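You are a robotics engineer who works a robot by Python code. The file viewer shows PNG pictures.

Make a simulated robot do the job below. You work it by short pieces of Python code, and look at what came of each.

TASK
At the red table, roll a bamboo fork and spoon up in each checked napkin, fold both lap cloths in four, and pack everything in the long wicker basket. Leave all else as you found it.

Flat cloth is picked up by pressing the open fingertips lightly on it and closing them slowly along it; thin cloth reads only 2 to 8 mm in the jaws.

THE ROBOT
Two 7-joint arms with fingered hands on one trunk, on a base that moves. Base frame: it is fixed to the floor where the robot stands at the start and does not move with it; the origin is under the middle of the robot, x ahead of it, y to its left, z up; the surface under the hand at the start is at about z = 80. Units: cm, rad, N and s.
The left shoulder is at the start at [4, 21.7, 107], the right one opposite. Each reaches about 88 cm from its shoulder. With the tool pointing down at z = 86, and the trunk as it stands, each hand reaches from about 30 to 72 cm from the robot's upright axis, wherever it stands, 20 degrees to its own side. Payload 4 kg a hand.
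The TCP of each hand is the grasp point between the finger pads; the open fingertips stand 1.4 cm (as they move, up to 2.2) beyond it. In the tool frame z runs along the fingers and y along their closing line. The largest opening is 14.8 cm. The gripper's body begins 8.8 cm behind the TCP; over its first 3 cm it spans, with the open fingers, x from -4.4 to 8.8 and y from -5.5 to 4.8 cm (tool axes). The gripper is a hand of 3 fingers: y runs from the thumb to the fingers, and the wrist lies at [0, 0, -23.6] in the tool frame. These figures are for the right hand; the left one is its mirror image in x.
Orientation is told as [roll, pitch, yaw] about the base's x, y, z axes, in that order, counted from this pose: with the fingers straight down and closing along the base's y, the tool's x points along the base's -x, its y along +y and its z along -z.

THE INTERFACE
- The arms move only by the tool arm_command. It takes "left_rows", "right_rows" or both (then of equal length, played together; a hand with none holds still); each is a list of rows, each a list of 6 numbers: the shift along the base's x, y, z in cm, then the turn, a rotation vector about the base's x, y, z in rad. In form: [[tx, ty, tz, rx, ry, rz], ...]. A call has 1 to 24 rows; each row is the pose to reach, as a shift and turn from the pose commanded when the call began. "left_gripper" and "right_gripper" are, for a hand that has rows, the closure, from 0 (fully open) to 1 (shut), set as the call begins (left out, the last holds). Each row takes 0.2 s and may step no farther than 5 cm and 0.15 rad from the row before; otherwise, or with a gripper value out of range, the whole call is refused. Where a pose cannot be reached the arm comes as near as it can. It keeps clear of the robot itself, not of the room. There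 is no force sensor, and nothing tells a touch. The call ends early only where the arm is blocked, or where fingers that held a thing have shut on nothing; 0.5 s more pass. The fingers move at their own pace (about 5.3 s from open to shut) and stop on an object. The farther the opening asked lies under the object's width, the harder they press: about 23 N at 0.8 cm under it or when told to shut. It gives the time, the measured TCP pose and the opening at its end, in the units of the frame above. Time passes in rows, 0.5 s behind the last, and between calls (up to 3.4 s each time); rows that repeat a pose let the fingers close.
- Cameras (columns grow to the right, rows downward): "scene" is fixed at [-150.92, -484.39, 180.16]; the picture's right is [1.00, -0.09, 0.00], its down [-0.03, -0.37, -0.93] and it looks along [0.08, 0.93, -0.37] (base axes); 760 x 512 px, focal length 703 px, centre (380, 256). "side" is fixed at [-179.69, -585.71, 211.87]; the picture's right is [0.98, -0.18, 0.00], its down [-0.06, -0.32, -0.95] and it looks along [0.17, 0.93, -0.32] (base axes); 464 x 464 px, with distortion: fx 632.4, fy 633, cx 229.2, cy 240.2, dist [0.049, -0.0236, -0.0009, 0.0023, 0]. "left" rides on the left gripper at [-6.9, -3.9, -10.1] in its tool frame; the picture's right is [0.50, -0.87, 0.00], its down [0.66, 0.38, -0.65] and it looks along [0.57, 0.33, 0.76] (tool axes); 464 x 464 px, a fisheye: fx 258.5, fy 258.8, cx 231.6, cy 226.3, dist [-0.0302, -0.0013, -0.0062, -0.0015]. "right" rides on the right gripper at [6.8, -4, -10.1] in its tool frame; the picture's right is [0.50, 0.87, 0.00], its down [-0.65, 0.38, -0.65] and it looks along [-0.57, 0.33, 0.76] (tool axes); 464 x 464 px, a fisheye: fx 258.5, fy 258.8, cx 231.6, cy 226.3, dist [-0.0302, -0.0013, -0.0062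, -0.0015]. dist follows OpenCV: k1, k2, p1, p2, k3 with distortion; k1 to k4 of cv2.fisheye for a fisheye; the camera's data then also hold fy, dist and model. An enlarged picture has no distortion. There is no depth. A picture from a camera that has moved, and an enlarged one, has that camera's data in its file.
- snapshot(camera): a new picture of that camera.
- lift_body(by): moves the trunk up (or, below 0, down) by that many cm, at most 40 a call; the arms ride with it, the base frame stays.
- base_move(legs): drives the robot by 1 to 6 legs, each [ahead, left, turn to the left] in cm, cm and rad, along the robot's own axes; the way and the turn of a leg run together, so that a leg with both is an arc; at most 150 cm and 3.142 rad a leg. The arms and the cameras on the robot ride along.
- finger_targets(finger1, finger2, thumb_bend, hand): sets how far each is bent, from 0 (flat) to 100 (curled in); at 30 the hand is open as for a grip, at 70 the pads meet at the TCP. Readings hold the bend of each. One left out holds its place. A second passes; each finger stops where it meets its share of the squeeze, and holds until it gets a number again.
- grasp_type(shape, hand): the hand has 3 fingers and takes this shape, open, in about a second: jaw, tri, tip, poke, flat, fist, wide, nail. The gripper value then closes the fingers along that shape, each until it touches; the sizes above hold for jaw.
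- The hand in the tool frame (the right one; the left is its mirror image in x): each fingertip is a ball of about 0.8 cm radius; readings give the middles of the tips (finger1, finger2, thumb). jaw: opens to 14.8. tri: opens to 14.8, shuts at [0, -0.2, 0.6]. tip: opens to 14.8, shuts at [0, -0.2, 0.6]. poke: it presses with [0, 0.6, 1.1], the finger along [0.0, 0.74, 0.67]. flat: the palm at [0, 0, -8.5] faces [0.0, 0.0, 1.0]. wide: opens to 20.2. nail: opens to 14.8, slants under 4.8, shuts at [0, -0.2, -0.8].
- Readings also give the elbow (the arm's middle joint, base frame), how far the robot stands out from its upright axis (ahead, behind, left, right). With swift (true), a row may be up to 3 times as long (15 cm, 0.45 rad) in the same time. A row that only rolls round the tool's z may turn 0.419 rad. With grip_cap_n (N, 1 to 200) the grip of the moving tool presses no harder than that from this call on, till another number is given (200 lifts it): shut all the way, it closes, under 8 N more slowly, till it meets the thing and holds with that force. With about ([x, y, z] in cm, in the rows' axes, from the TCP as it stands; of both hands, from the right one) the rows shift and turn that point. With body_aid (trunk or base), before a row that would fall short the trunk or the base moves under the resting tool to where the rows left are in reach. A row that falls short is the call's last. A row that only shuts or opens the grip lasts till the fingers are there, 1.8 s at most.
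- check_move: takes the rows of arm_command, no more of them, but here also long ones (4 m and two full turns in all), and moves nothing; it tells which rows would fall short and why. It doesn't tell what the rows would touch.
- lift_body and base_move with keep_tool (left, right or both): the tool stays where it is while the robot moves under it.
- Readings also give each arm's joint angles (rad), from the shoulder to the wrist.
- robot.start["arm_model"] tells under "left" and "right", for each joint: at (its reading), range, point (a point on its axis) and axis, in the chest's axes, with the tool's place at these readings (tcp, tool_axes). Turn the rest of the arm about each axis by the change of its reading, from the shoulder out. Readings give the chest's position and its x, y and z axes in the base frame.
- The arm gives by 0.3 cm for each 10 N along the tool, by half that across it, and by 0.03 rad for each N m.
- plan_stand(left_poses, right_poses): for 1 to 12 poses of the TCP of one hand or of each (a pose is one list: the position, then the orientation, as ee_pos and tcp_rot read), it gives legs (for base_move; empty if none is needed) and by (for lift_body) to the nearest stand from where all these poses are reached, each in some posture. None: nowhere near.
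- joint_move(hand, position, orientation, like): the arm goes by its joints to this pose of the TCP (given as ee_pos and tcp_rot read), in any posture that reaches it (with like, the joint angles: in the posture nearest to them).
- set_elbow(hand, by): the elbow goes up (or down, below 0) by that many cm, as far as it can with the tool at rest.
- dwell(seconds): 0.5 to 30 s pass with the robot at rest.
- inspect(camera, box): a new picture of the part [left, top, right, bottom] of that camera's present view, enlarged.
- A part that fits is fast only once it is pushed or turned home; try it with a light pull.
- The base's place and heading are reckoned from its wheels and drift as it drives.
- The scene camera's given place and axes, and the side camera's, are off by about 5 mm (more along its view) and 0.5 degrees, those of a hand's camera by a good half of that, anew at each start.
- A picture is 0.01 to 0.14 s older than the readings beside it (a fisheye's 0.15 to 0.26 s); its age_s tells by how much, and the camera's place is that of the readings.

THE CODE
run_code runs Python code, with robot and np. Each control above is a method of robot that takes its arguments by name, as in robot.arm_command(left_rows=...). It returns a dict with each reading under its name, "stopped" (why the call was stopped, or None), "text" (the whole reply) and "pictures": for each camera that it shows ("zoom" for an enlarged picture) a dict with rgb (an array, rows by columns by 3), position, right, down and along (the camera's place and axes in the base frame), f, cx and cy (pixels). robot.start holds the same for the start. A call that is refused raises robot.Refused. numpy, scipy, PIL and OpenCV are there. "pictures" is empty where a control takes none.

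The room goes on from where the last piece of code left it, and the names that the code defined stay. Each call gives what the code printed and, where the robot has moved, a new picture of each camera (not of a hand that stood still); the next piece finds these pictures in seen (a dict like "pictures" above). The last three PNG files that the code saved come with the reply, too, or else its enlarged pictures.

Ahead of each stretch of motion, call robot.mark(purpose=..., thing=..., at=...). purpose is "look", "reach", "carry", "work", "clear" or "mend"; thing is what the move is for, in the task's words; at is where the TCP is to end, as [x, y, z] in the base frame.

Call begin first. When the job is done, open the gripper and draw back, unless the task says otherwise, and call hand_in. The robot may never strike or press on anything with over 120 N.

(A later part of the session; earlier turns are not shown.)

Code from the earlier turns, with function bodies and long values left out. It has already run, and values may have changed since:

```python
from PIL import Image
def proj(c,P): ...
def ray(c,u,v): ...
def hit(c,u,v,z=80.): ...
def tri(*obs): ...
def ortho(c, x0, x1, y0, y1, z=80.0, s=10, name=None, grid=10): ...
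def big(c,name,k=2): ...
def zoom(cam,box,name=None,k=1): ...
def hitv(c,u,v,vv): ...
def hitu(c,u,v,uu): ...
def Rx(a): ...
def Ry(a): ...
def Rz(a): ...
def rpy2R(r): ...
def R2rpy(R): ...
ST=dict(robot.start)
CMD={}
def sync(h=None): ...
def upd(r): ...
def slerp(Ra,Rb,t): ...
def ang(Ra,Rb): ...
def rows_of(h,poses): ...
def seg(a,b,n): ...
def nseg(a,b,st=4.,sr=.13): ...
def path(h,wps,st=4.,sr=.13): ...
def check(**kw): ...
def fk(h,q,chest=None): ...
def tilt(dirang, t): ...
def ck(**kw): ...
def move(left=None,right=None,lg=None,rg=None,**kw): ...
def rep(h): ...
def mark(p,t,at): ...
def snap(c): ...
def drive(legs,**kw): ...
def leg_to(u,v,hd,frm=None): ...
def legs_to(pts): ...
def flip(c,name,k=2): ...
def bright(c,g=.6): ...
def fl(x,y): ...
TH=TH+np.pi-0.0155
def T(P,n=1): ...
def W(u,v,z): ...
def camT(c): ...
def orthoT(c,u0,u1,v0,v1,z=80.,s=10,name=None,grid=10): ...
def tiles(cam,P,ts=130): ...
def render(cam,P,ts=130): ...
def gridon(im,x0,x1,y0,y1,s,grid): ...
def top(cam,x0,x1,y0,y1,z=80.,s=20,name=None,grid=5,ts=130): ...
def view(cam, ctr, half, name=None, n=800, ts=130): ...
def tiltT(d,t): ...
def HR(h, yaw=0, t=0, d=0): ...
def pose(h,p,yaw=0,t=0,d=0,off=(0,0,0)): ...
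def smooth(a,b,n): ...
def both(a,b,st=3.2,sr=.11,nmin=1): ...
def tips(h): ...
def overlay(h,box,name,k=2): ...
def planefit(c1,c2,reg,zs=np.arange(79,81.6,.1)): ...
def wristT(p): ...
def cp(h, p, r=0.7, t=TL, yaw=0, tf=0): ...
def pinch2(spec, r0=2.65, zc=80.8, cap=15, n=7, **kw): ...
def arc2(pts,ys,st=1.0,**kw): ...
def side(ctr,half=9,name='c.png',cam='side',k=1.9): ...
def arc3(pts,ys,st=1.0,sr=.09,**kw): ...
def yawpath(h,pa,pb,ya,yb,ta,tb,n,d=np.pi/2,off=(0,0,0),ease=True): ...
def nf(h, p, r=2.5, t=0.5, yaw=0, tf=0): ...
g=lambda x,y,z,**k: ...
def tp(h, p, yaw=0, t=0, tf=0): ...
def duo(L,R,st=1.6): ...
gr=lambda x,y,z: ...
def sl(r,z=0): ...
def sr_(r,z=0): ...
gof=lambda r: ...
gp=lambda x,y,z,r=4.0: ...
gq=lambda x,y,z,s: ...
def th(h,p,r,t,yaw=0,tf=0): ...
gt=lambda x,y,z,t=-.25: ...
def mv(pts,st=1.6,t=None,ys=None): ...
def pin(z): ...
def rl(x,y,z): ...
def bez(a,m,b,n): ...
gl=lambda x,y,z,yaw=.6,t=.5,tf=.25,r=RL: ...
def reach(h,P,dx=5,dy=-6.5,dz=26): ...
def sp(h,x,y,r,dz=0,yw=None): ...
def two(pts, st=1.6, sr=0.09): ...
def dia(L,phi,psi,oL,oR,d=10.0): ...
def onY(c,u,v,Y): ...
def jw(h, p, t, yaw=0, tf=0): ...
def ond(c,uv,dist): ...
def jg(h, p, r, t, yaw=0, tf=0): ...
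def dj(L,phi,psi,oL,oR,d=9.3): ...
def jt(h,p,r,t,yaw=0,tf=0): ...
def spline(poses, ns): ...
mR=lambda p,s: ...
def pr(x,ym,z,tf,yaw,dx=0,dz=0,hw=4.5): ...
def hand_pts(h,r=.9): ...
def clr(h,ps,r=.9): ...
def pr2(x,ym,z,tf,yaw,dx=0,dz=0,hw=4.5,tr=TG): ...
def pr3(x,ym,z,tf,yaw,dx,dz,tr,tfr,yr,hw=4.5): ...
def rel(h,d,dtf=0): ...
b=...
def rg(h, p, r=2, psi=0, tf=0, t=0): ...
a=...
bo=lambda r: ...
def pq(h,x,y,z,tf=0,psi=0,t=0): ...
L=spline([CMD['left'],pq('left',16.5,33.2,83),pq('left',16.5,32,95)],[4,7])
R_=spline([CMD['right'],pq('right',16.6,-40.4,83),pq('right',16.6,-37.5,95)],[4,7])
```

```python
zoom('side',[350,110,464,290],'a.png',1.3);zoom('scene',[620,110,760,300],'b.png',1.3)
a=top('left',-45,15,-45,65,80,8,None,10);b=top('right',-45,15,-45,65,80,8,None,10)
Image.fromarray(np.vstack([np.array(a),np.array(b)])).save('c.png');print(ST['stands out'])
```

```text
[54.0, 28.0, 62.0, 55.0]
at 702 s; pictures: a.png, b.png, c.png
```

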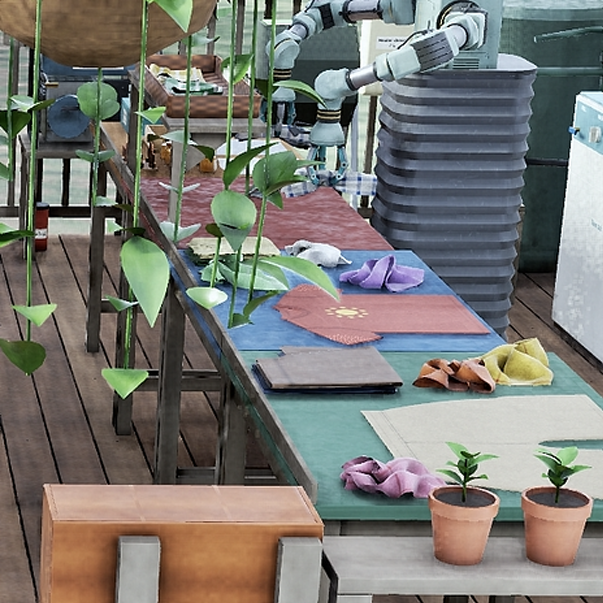

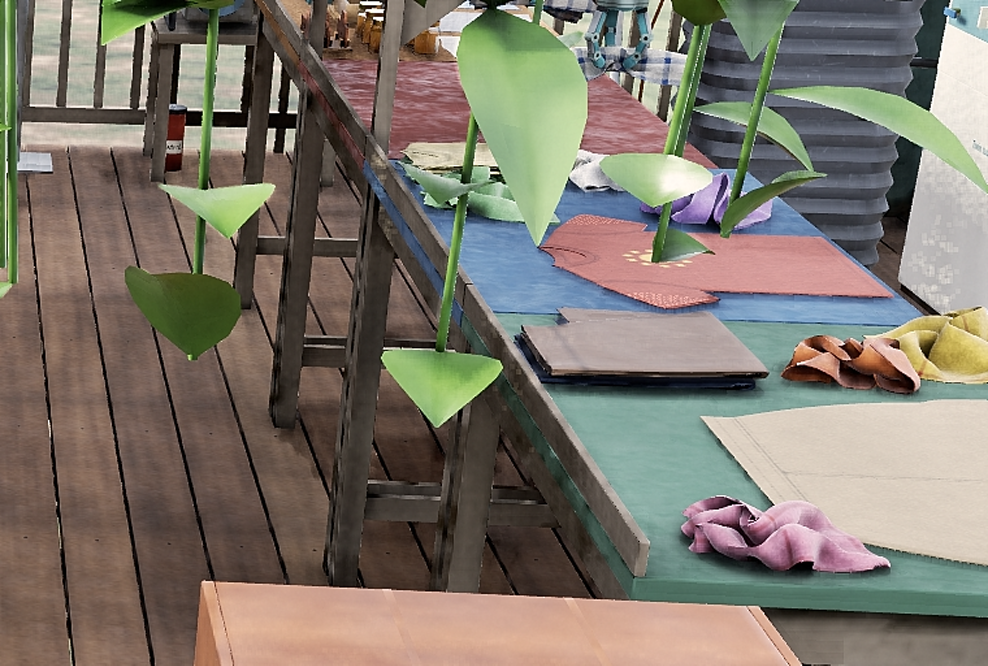

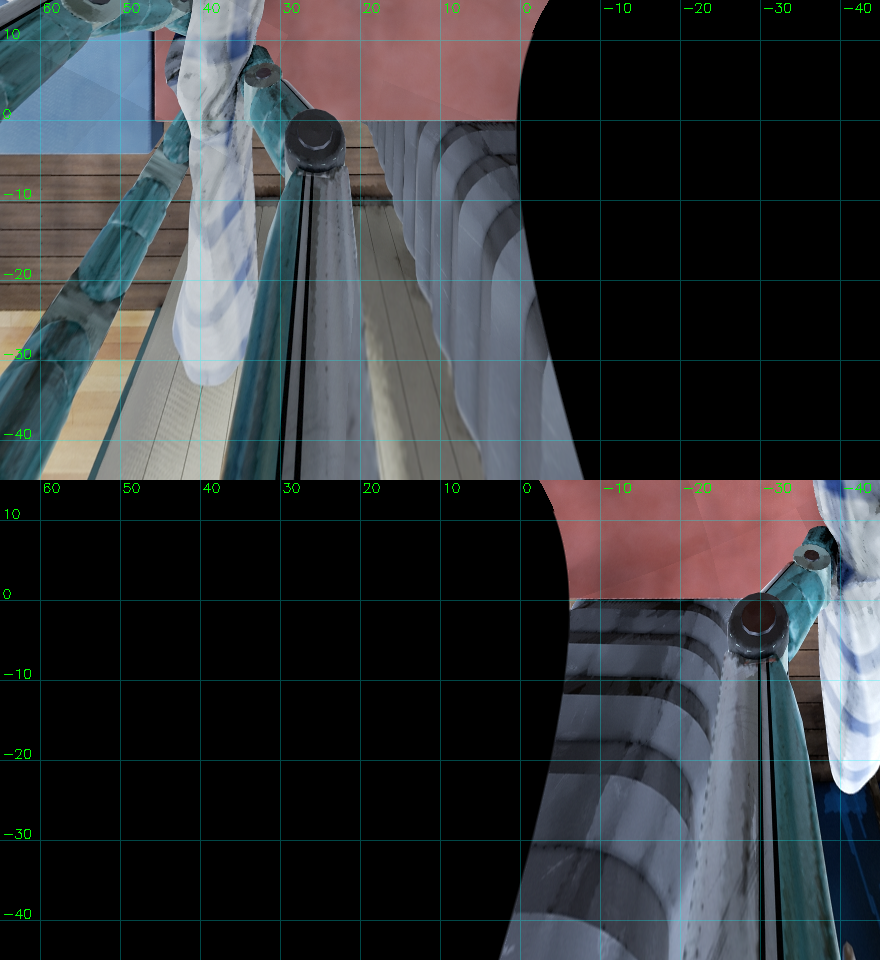

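```python
H2=np.pi/2
KL=[pq('left',17,29,108,tf=.03,psi=.6),pq('left',22,24.5,121,tf=.18,psi=1.25),pq('left',37,21.8,125.5,tf=.48,psi=H2),pq('left',54,21.5,120.5,tf=.8,psi=H2)]
KR=[pq('right',16.6,-35,106,tf=.03,psi=.45),pq('right',17.5,-30,116,tf=.1,psi=.95),pq('right',20,-24,122.5,tf=.2,psi=1.35),pq('right',24,-19,125,tf=.3,psi=H2)]
ns=[7,7,8,9]
L=spline([CMD['left']]+KL,ns);R_=spline([CMD['right']]+KR,ns)
print(ck(left=L[:24],right=R_[:24]))
fin=[pq('left',55.5,21.5,116.8,tf=.82,psi=H2),pq('left',53,21.5,113.8,tf=.76,psi=H2)]
print(ck(left=KL+fin,right=KR+KR[-1:]*2),clr('left',L+fin,2.6),clr('right',R_,2.6))
# ends of the rolls on the way
for h,ps in(('left',L),('right',R_)):
    print(h,[(T(p+R@np.array([s*13,0,1.5]))) for p,R in ps[::5] for s in(1,-1)])
```

```text
['every row is in reach']
['every row is in reach'] {'front': 6.1, 'endR': 48.9, 'endL': 8.3, 'back': 0.9, 'shelf': 0.4} {'front': 7.7, 'endR': 7.7, 'endL': 51.6, 'back': 29.9, 'shelf': 8.1}
left [array([ 3.7, 29.2, 95.9]), array([29.6, 31.4, 96. ]), array([  6.,  22., 105.]), array([ 28.7,  34.8, 105.5]), array([ 12.8,  14.9, 114.5]), array([ 27.4,  36.4, 116. ]), array([ 23.4,  10.7, 121.7]), array([ 29.5,  36. , 123. ]), array([ 36.,   9., 125.]), array([ 37. ,  35. , 125.4]), array([ 46. ,   8.5, 123.9]), array([ 46. ,  34.5, 123.9]), array([ 55.6,   8.5, 120.8]), array([ 55.6,  34.5, 120.8])]
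right [array([ 29.7, -36.7,  95.7]), array([  3.7, -35. ,  95.6]), array([ 29.1, -39.2, 103.9]), array([  5. , -29.4, 103.3]), array([ 27.5, -40.1, 111.8]), array([  8.3, -22.7, 110.5]), array([ 25.6, -39.2, 118. ]), array([ 12.8, -16.6, 116.4]), array([ 24.4, -36.9, 121.9]), array([ 17.6, -11.8, 120.6]), array([ 24.7, -34.5, 123.7]), array([ 21.6,  -8.7, 123. ]), array([ 25.5, -32. , 124.5]), array([ 25.5,  -6. , 124.5])]
at 702 s; pictures: scene, side
```

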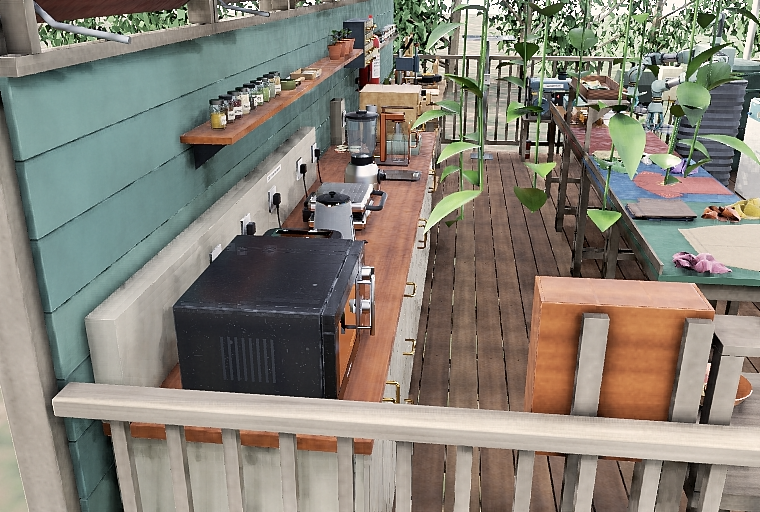

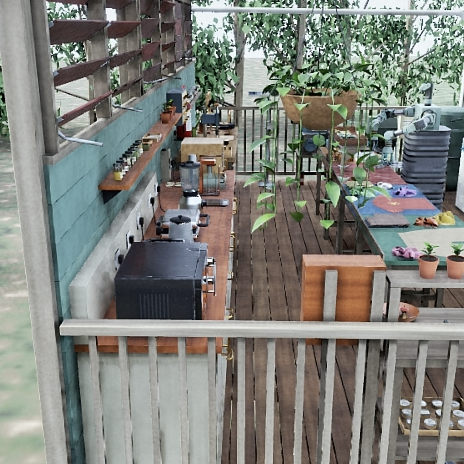

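```python
KL[2]=pq('left',37,22,125.5,tf=.48,psi=H2);KL[3]=pq('left',53.5,21.8,120.5,tf=.78,psi=H2)
L=spline([CMD['left']]+KL,ns)
move(left=L,right=R_)
print(tips('left'),tips('right'),ST['left_bend'],ST['right_bend'])
top('left',33,61,0,40,119.5,22,'a.png');view('right',(50,21,119),16,'b.png');side((48,22,118),12,'c.png',cam='scene')
```

```text
left tcp [ 54.1  21.7 121.9] err [-0.06  0.11  0.04] 0.002 w 1.86 elbow [ 10.2  27.9 135. ] q [1.649, 0.552, -1.485, 0.866, -2.199, 1.147, 0.094]
right tcp [ 25. -19. 126.] err [ 0.03 -0.01  0.04] 0.002 w 2.11 elbow [  9.4 -44.5 140.9] q [1.808, 0.429, -1.368, 1.759, -2.358, 2.178, 0.538]
[[ 53.48  23.95 120.43]
 [ 53.47  19.4  120.46]
 [ 55.32  21.77 122.08]] [[ 23.73 -21.21 124.96]
 [ 23.65 -16.69 124.9 ]
 [ 26.36 -19.04 125.6 ]] [60.0, 59.0, 70.0] [60.0, 59.0, 69.0]
at 710 s; pictures: scene, right, left, side, a.png, b.png, c.png
```

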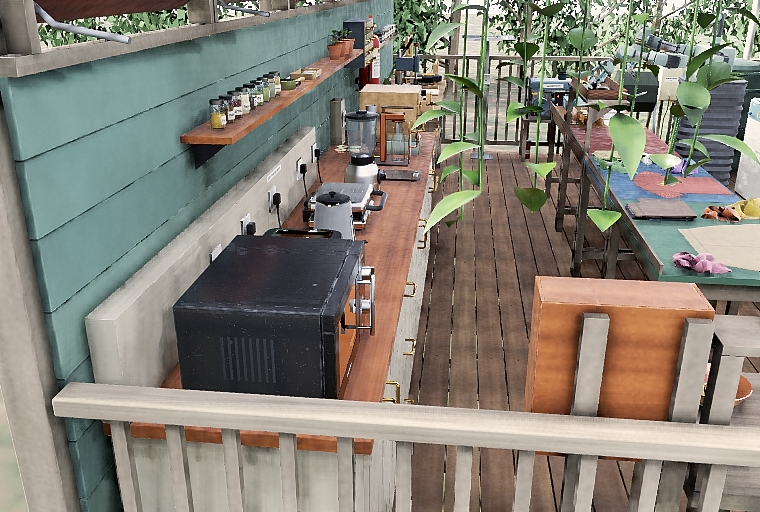

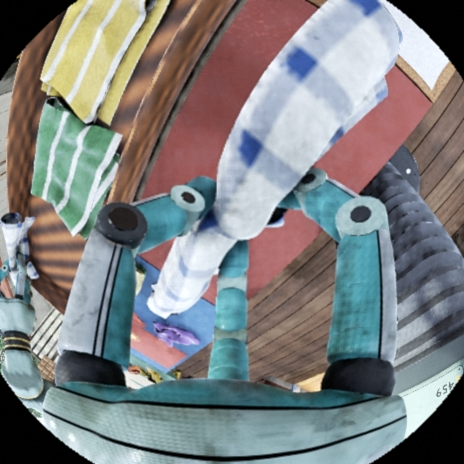

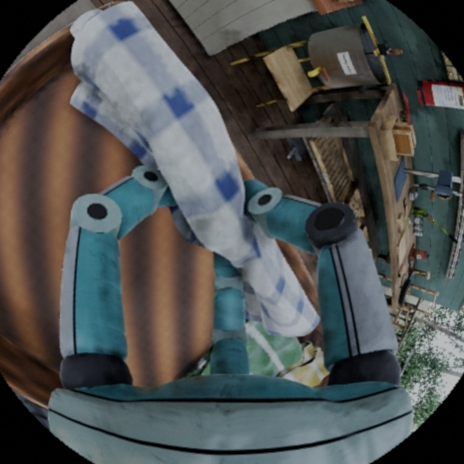

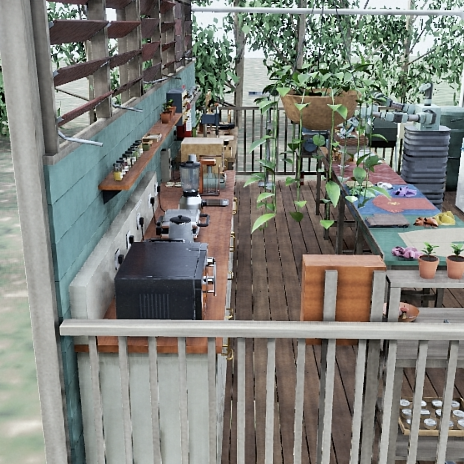

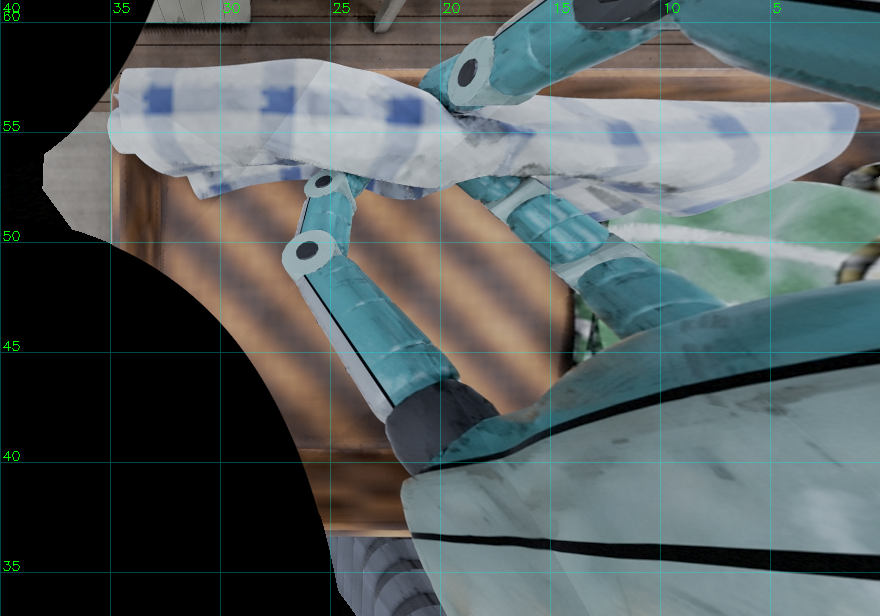

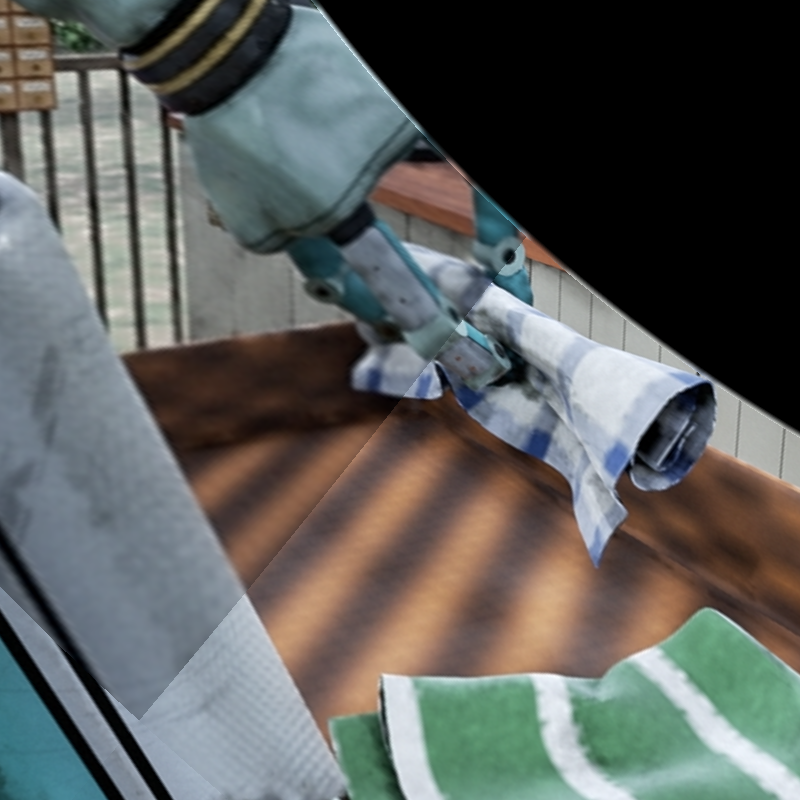

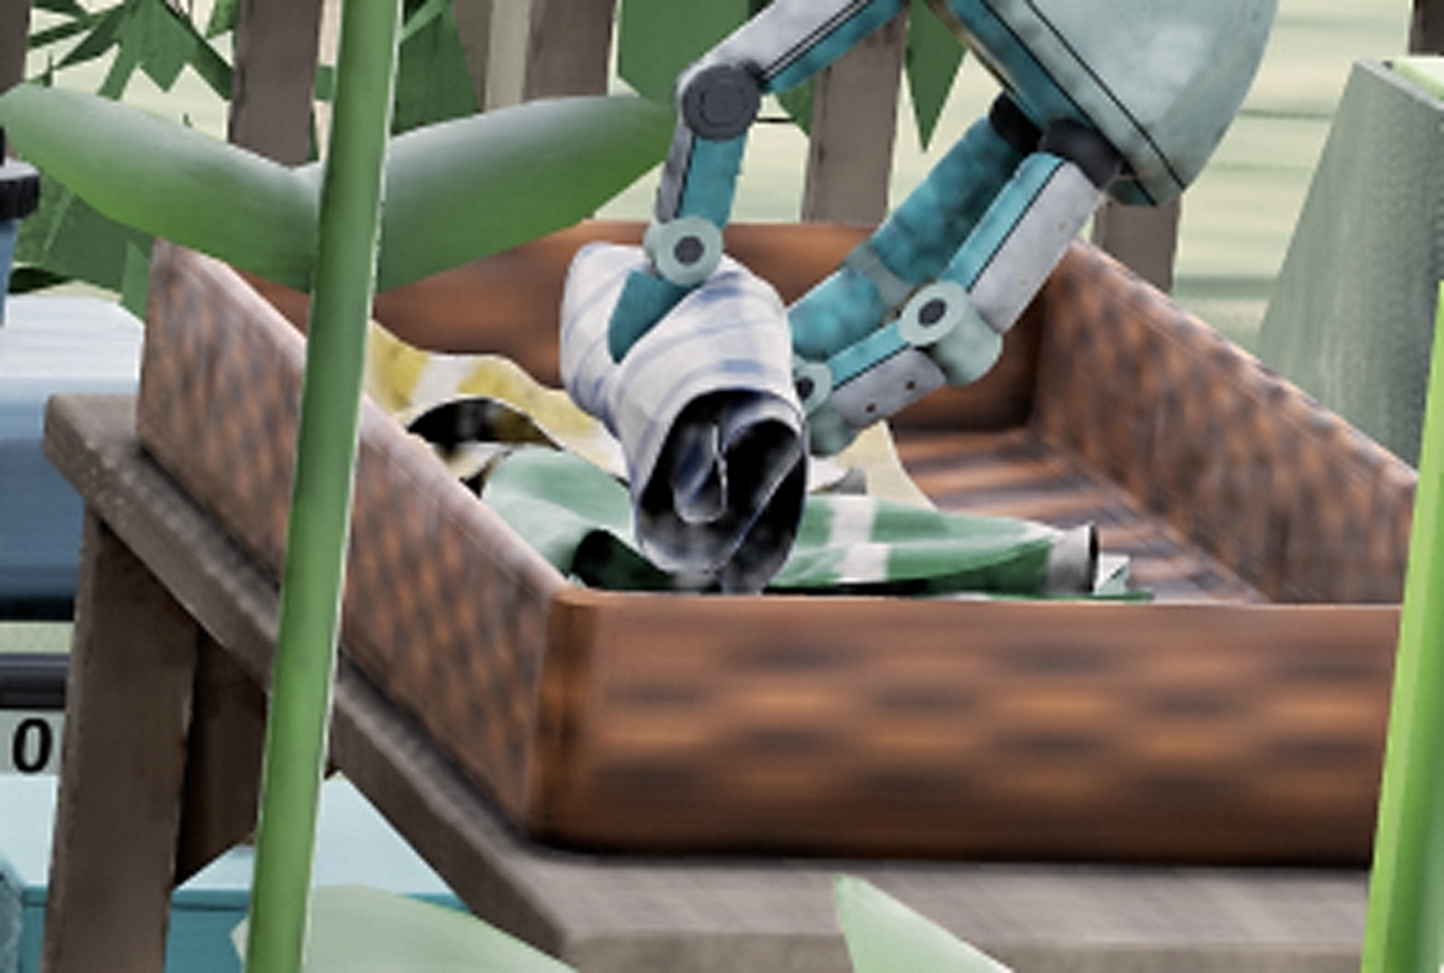

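```python
K=[pq('left',54.3,20.6,117.6,tf=.8,psi=H2),pq('left',53.7,20.5,115.6,tf=.8,psi=H2),pq('left',52.5,20.5,114.4,tf=.8,psi=H2),pq('left',51.7,20.5,113.85,tf=.8,psi=H2)]
L=spline([CMD['left']]+K,[4,3,3,3]);c=ck(left=L);print(c,clr('left',L,2.6))
if 'every row' in c[0]:
    move(left=L)
    print(tips('left'),ST['left_bend'])
    top('left',33,61,0,40,114.5,22,'a.png');view('right',(50,18,115),13,'b.png');side((48,22,116),12,'c.png',cam='scene')
```

```text
['every row is in reach'] {'front': 4.5, 'endR': 47.9, 'endL': 9.0, 'back': 0.8, 'shelf': 0.4}
left tcp [ 52.2  20.4 115.4] err [-0.02  0.12  0.17] 0.003 w 1.86 elbow [  9.   30.4 131.3] q [1.532, 0.63, -1.501, 1.089, -2.344, 1.058, 0.344]
[[ 51.66  22.64 113.92]
 [ 51.67  18.1  113.93]
 [ 53.48  20.43 115.66]] [60.0, 60.0, 70.0]
at 713 s; pictures: scene, left, side, a.png, b.png, c.png
```

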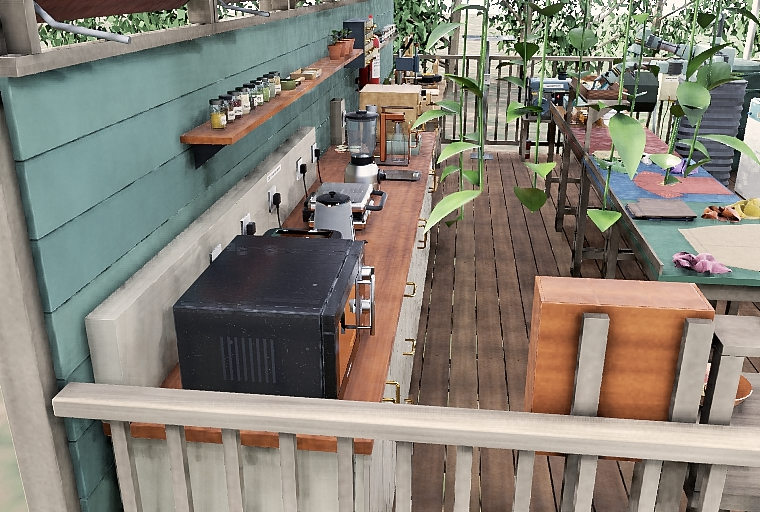

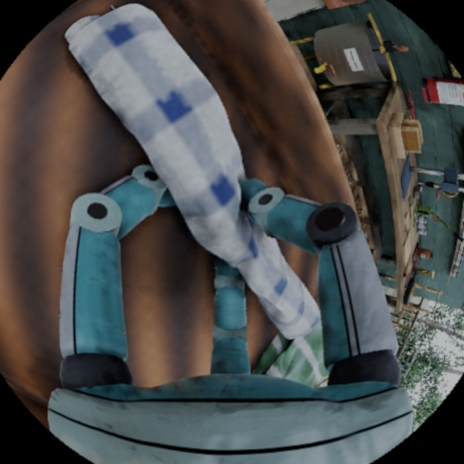

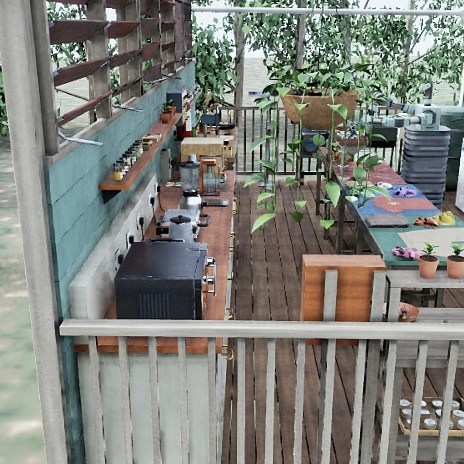

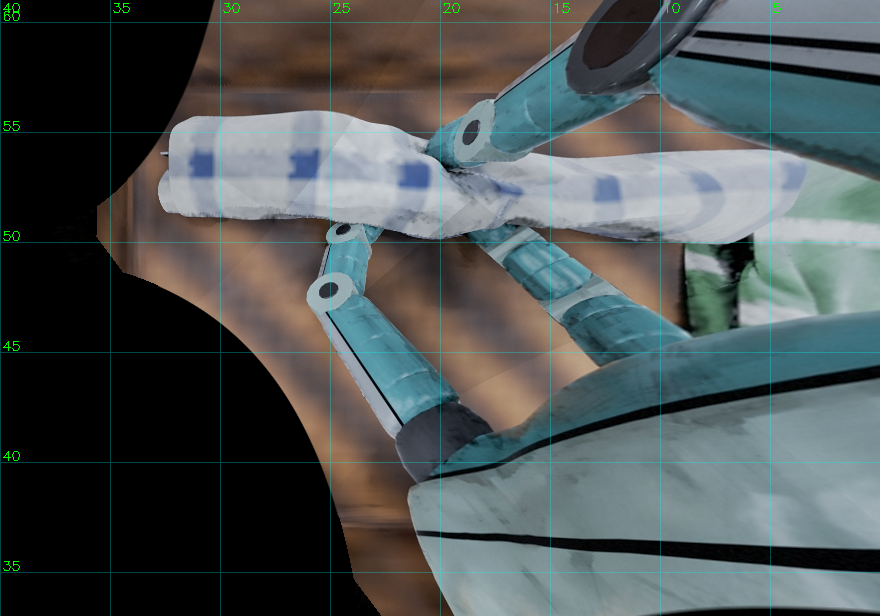

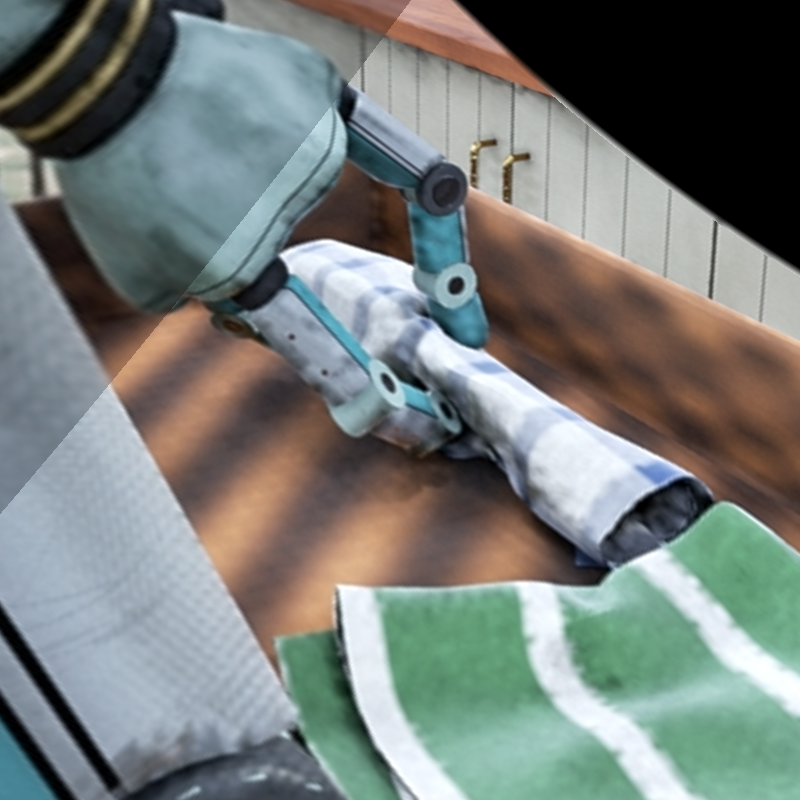

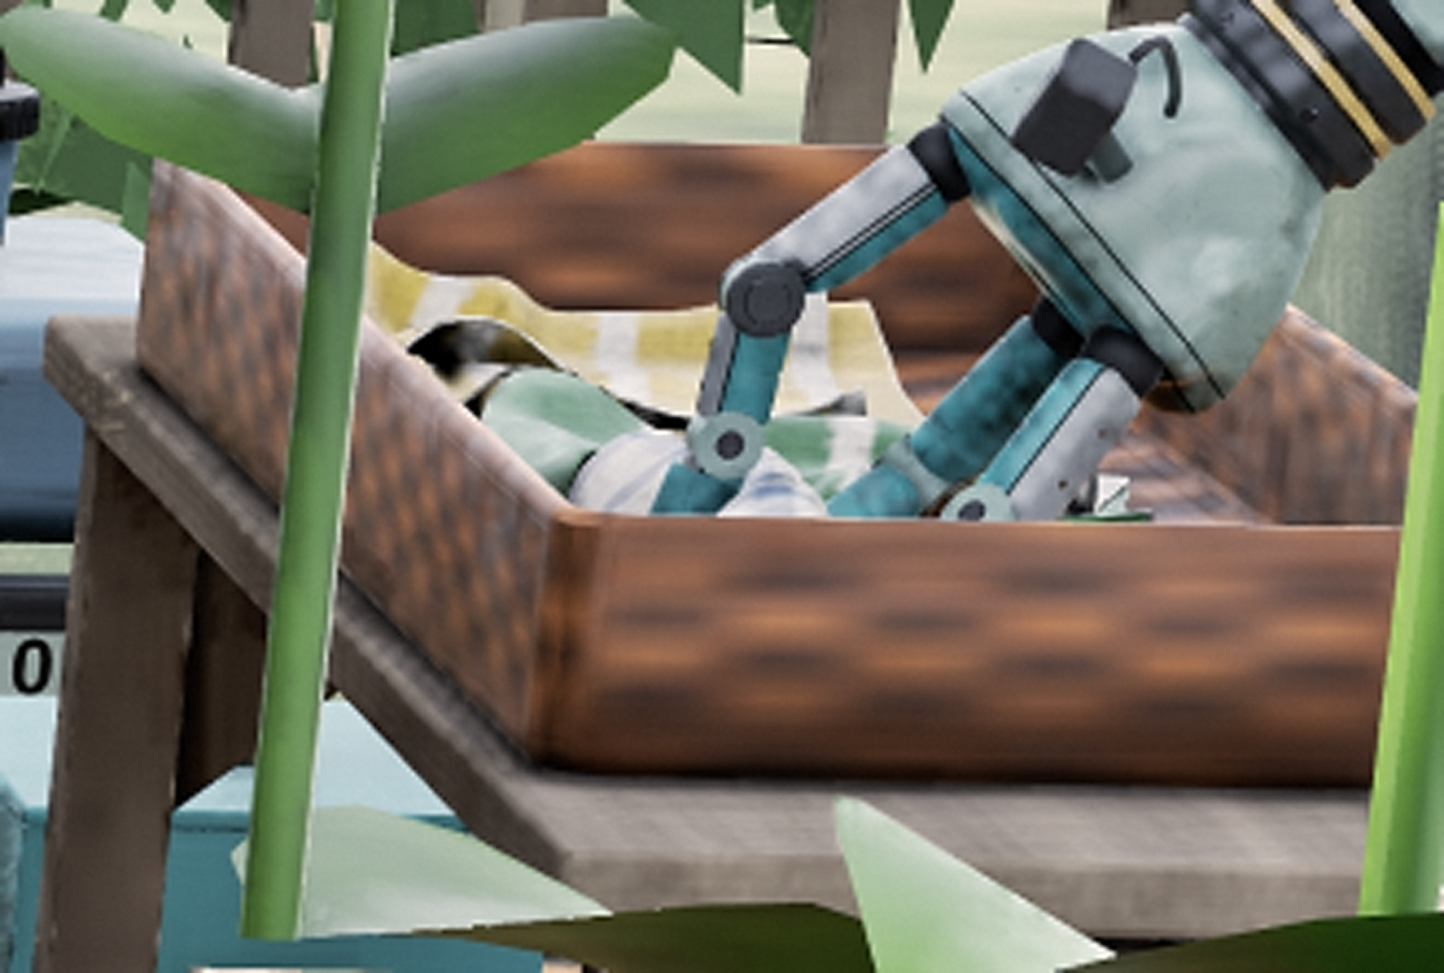

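```python
mark('clear','checked napkin roll',W(24,30,127))
upd(robot.finger_targets(thumb_bend=50,hand='left'))
K=[pq('left',51.4,20.5,113.8,tf=.79,psi=H2),pq('left',48.4,20.5,113.9,tf=.66,psi=H2),pq('left',46.8,20.7,116.5,tf=.6,psi=H2),pq('left',44,21.5,123,tf=.55,psi=H2)]
L=seg(CMD['left'],K[0],4)+spline(K,[6,3,4]);c=ck(left=L);print(c,clr('left',L,2.6))
if 'every row' in c[0]:
    move(left=L)
    print(tips('left'),ST['left_bend'])
    top('left',33,61,0,40,114,22,'a.png');view('right',(50,18,115),13,'b.png');side((48,22,116),12,'c.png',cam='side')
```

```text
['every row is in reach'] {'front': 3.8, 'endR': 47.9, 'endL': 9.1, 'back': 2.6, 'shelf': 0.3}
left tcp [ 44.8  21.4 124.2] err [0.01 0.1  0.01] 0.005 w 4.78 elbow [  7.   32.3 139.1] q [1.803, 0.689, -1.595, 1.182, -2.175, 1.518, 0.096]
[[ 43.95  23.67 122.99]
 [ 44.04  19.17 123.02]
 [ 48.95  21.46 126.05]] [60.0, 60.0, 51.0]
at 719 s; pictures: scene, left, side, a.png, b.png, c.png
```

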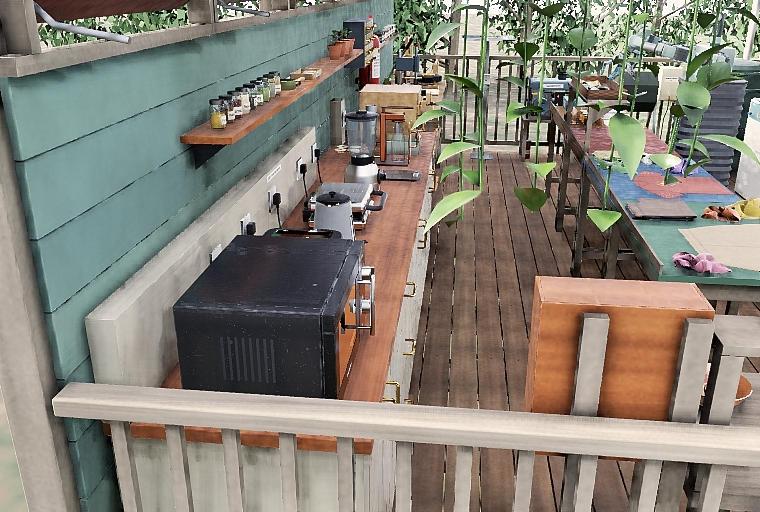

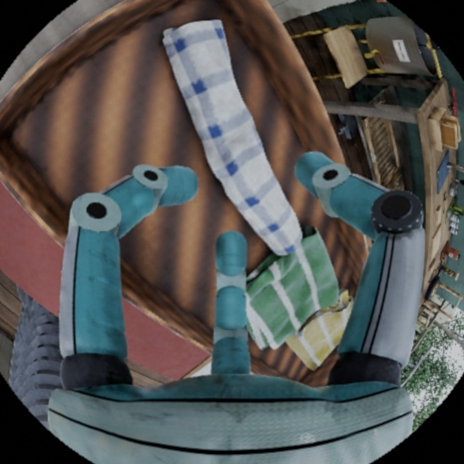

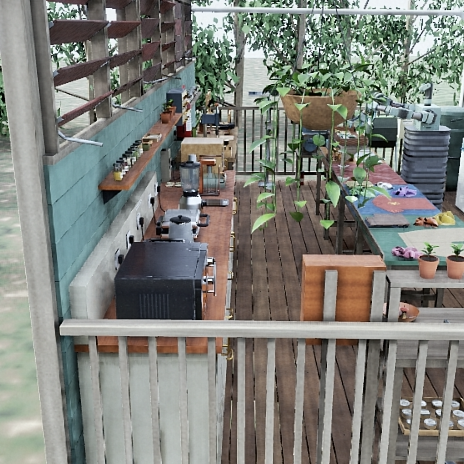

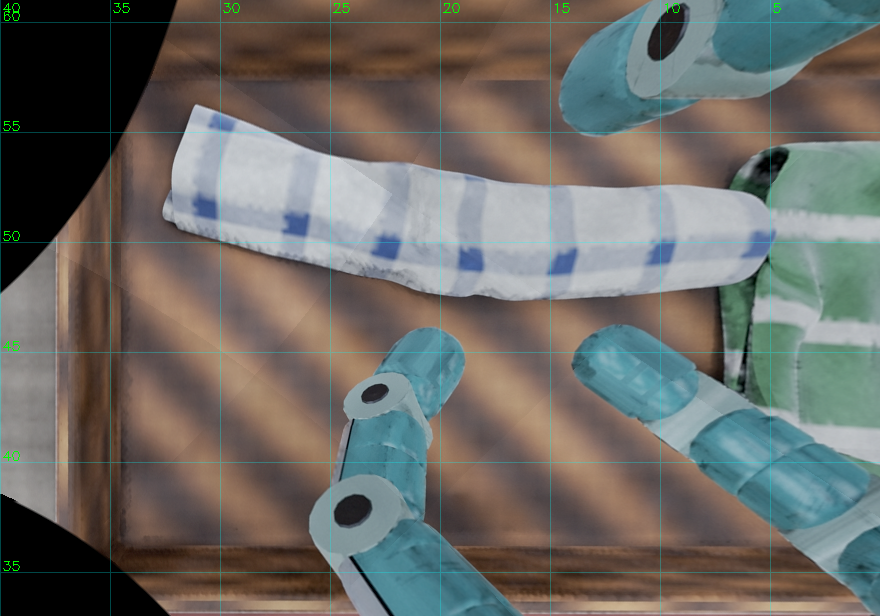

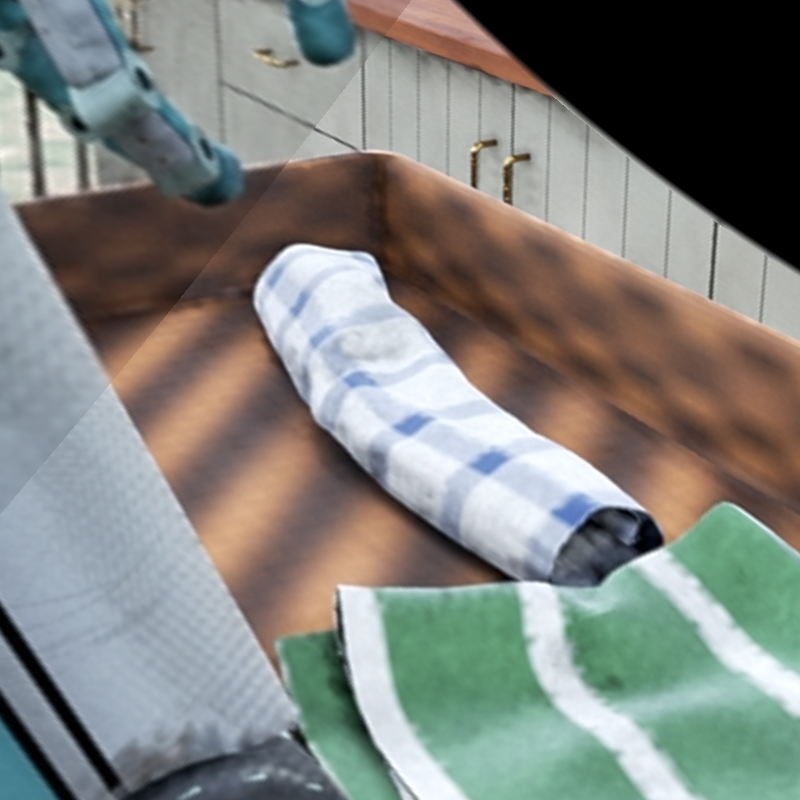

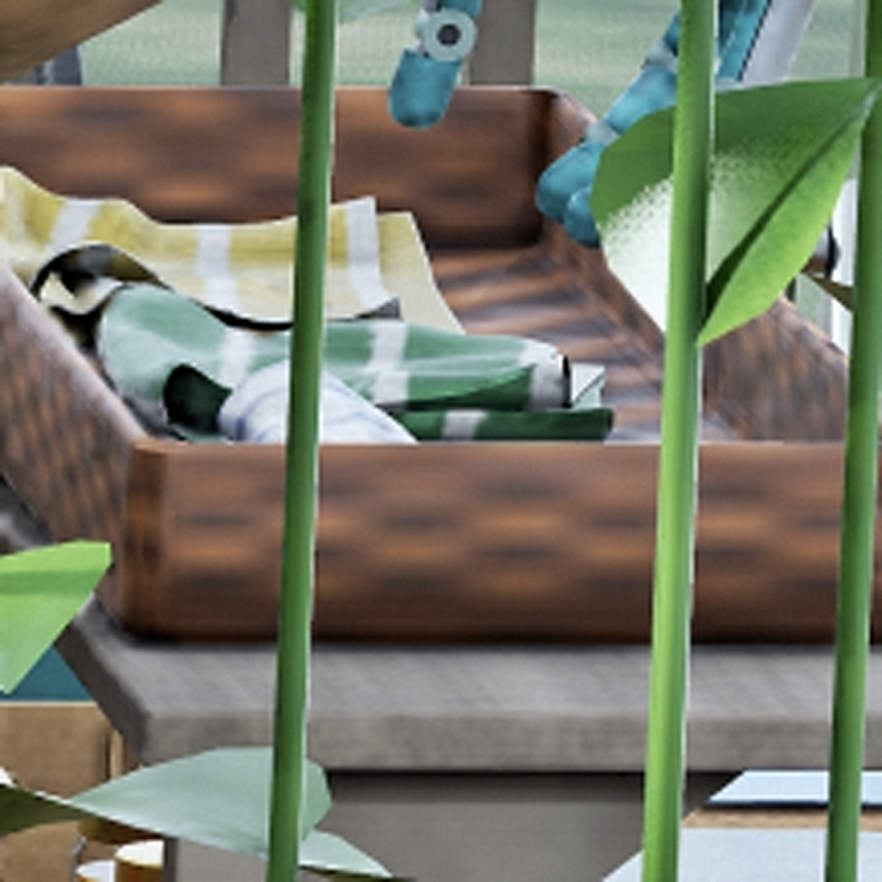

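```python
L=smooth(CMD['left'],pq('left',27,27,127,tf=.4,psi=H2-.25),8);print(ck(left=L))
move(left=L,lg=0.3)
mark('carry','checked napkin roll',W(44,20.8,114.5))
x,y,hd=ST['robot x, y, heading'];d=W(-27.2,16,0)[:2]-np.array([x,y]);ca,sa_=np.cos(hd),np.sin(hd)
leg=[d@[ca,sa_],d@[-sa_,ca],TH-hd];print(leg)
r=drive([leg]);print(r['text'][:300]);rep('left');rep('right');print(ST['right_bend'],ST.get('chest_position'))
top('left',28,62,-5,42,114,20,'a.png');top('right',28,62,-5,42,114,20,'b.png');side((30,8,122),20,'c.png',cam='scene')
```

```text
['every row is in reach']
left tcp [ 27.9  26.6 128.1] err [-0.    0.07  0.05] 0.004 w 10.1 elbow [ -3.5  41.7 141.8] q [2.061, 1.045, -1.689, 1.716, -2.129, 1.855, -0.155]
[np.float64(-0.5651607691451257), np.float64(25.355126054032247), 0.017092653589793283]
base [-28.   16.1   0. ] head 0.003 out [61.0, 28.0, 59.0, 41.0]
clock: 723.6
left_ee_pos: [34.23, -85.24, 128.06]
left_tcp_rot: [-0.386, -0.098, -2.0]
left_width: 10.1
left_shape: jaw
left_bend: [42.0, 42.0, 43.0]
left_fingertips: [[-5.22, 2.94, 0.58], [5.21, 2.98, 0.62], [0.02, -5.92, 0.59]]
left_joint angles: [2.061, 1.045, -1.689, 1.712, -2.129, 1.857, -0.157
left tcp [ 26.9  53.2 128.1] err [0. 0. 0.] 0.0 w 10.1 elbow [ -4.8  67.5 141.8] q [2.061, 1.045, -1.689, 1.712, -2.129, 1.857, -0.157]
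right tcp [ 25.    7.6 126. ] err [0. 0. 0.] 0.0 w 2.08 elbow [  9.9 -18.5 140.9] q [1.808, 0.429, -1.368, 1.756, -2.358, 2.176, 0.536]
[60.0, 59.0, 69.0] None
at 724 s; pictures: scene, right, left, side, a.png, b.png, c.png
```

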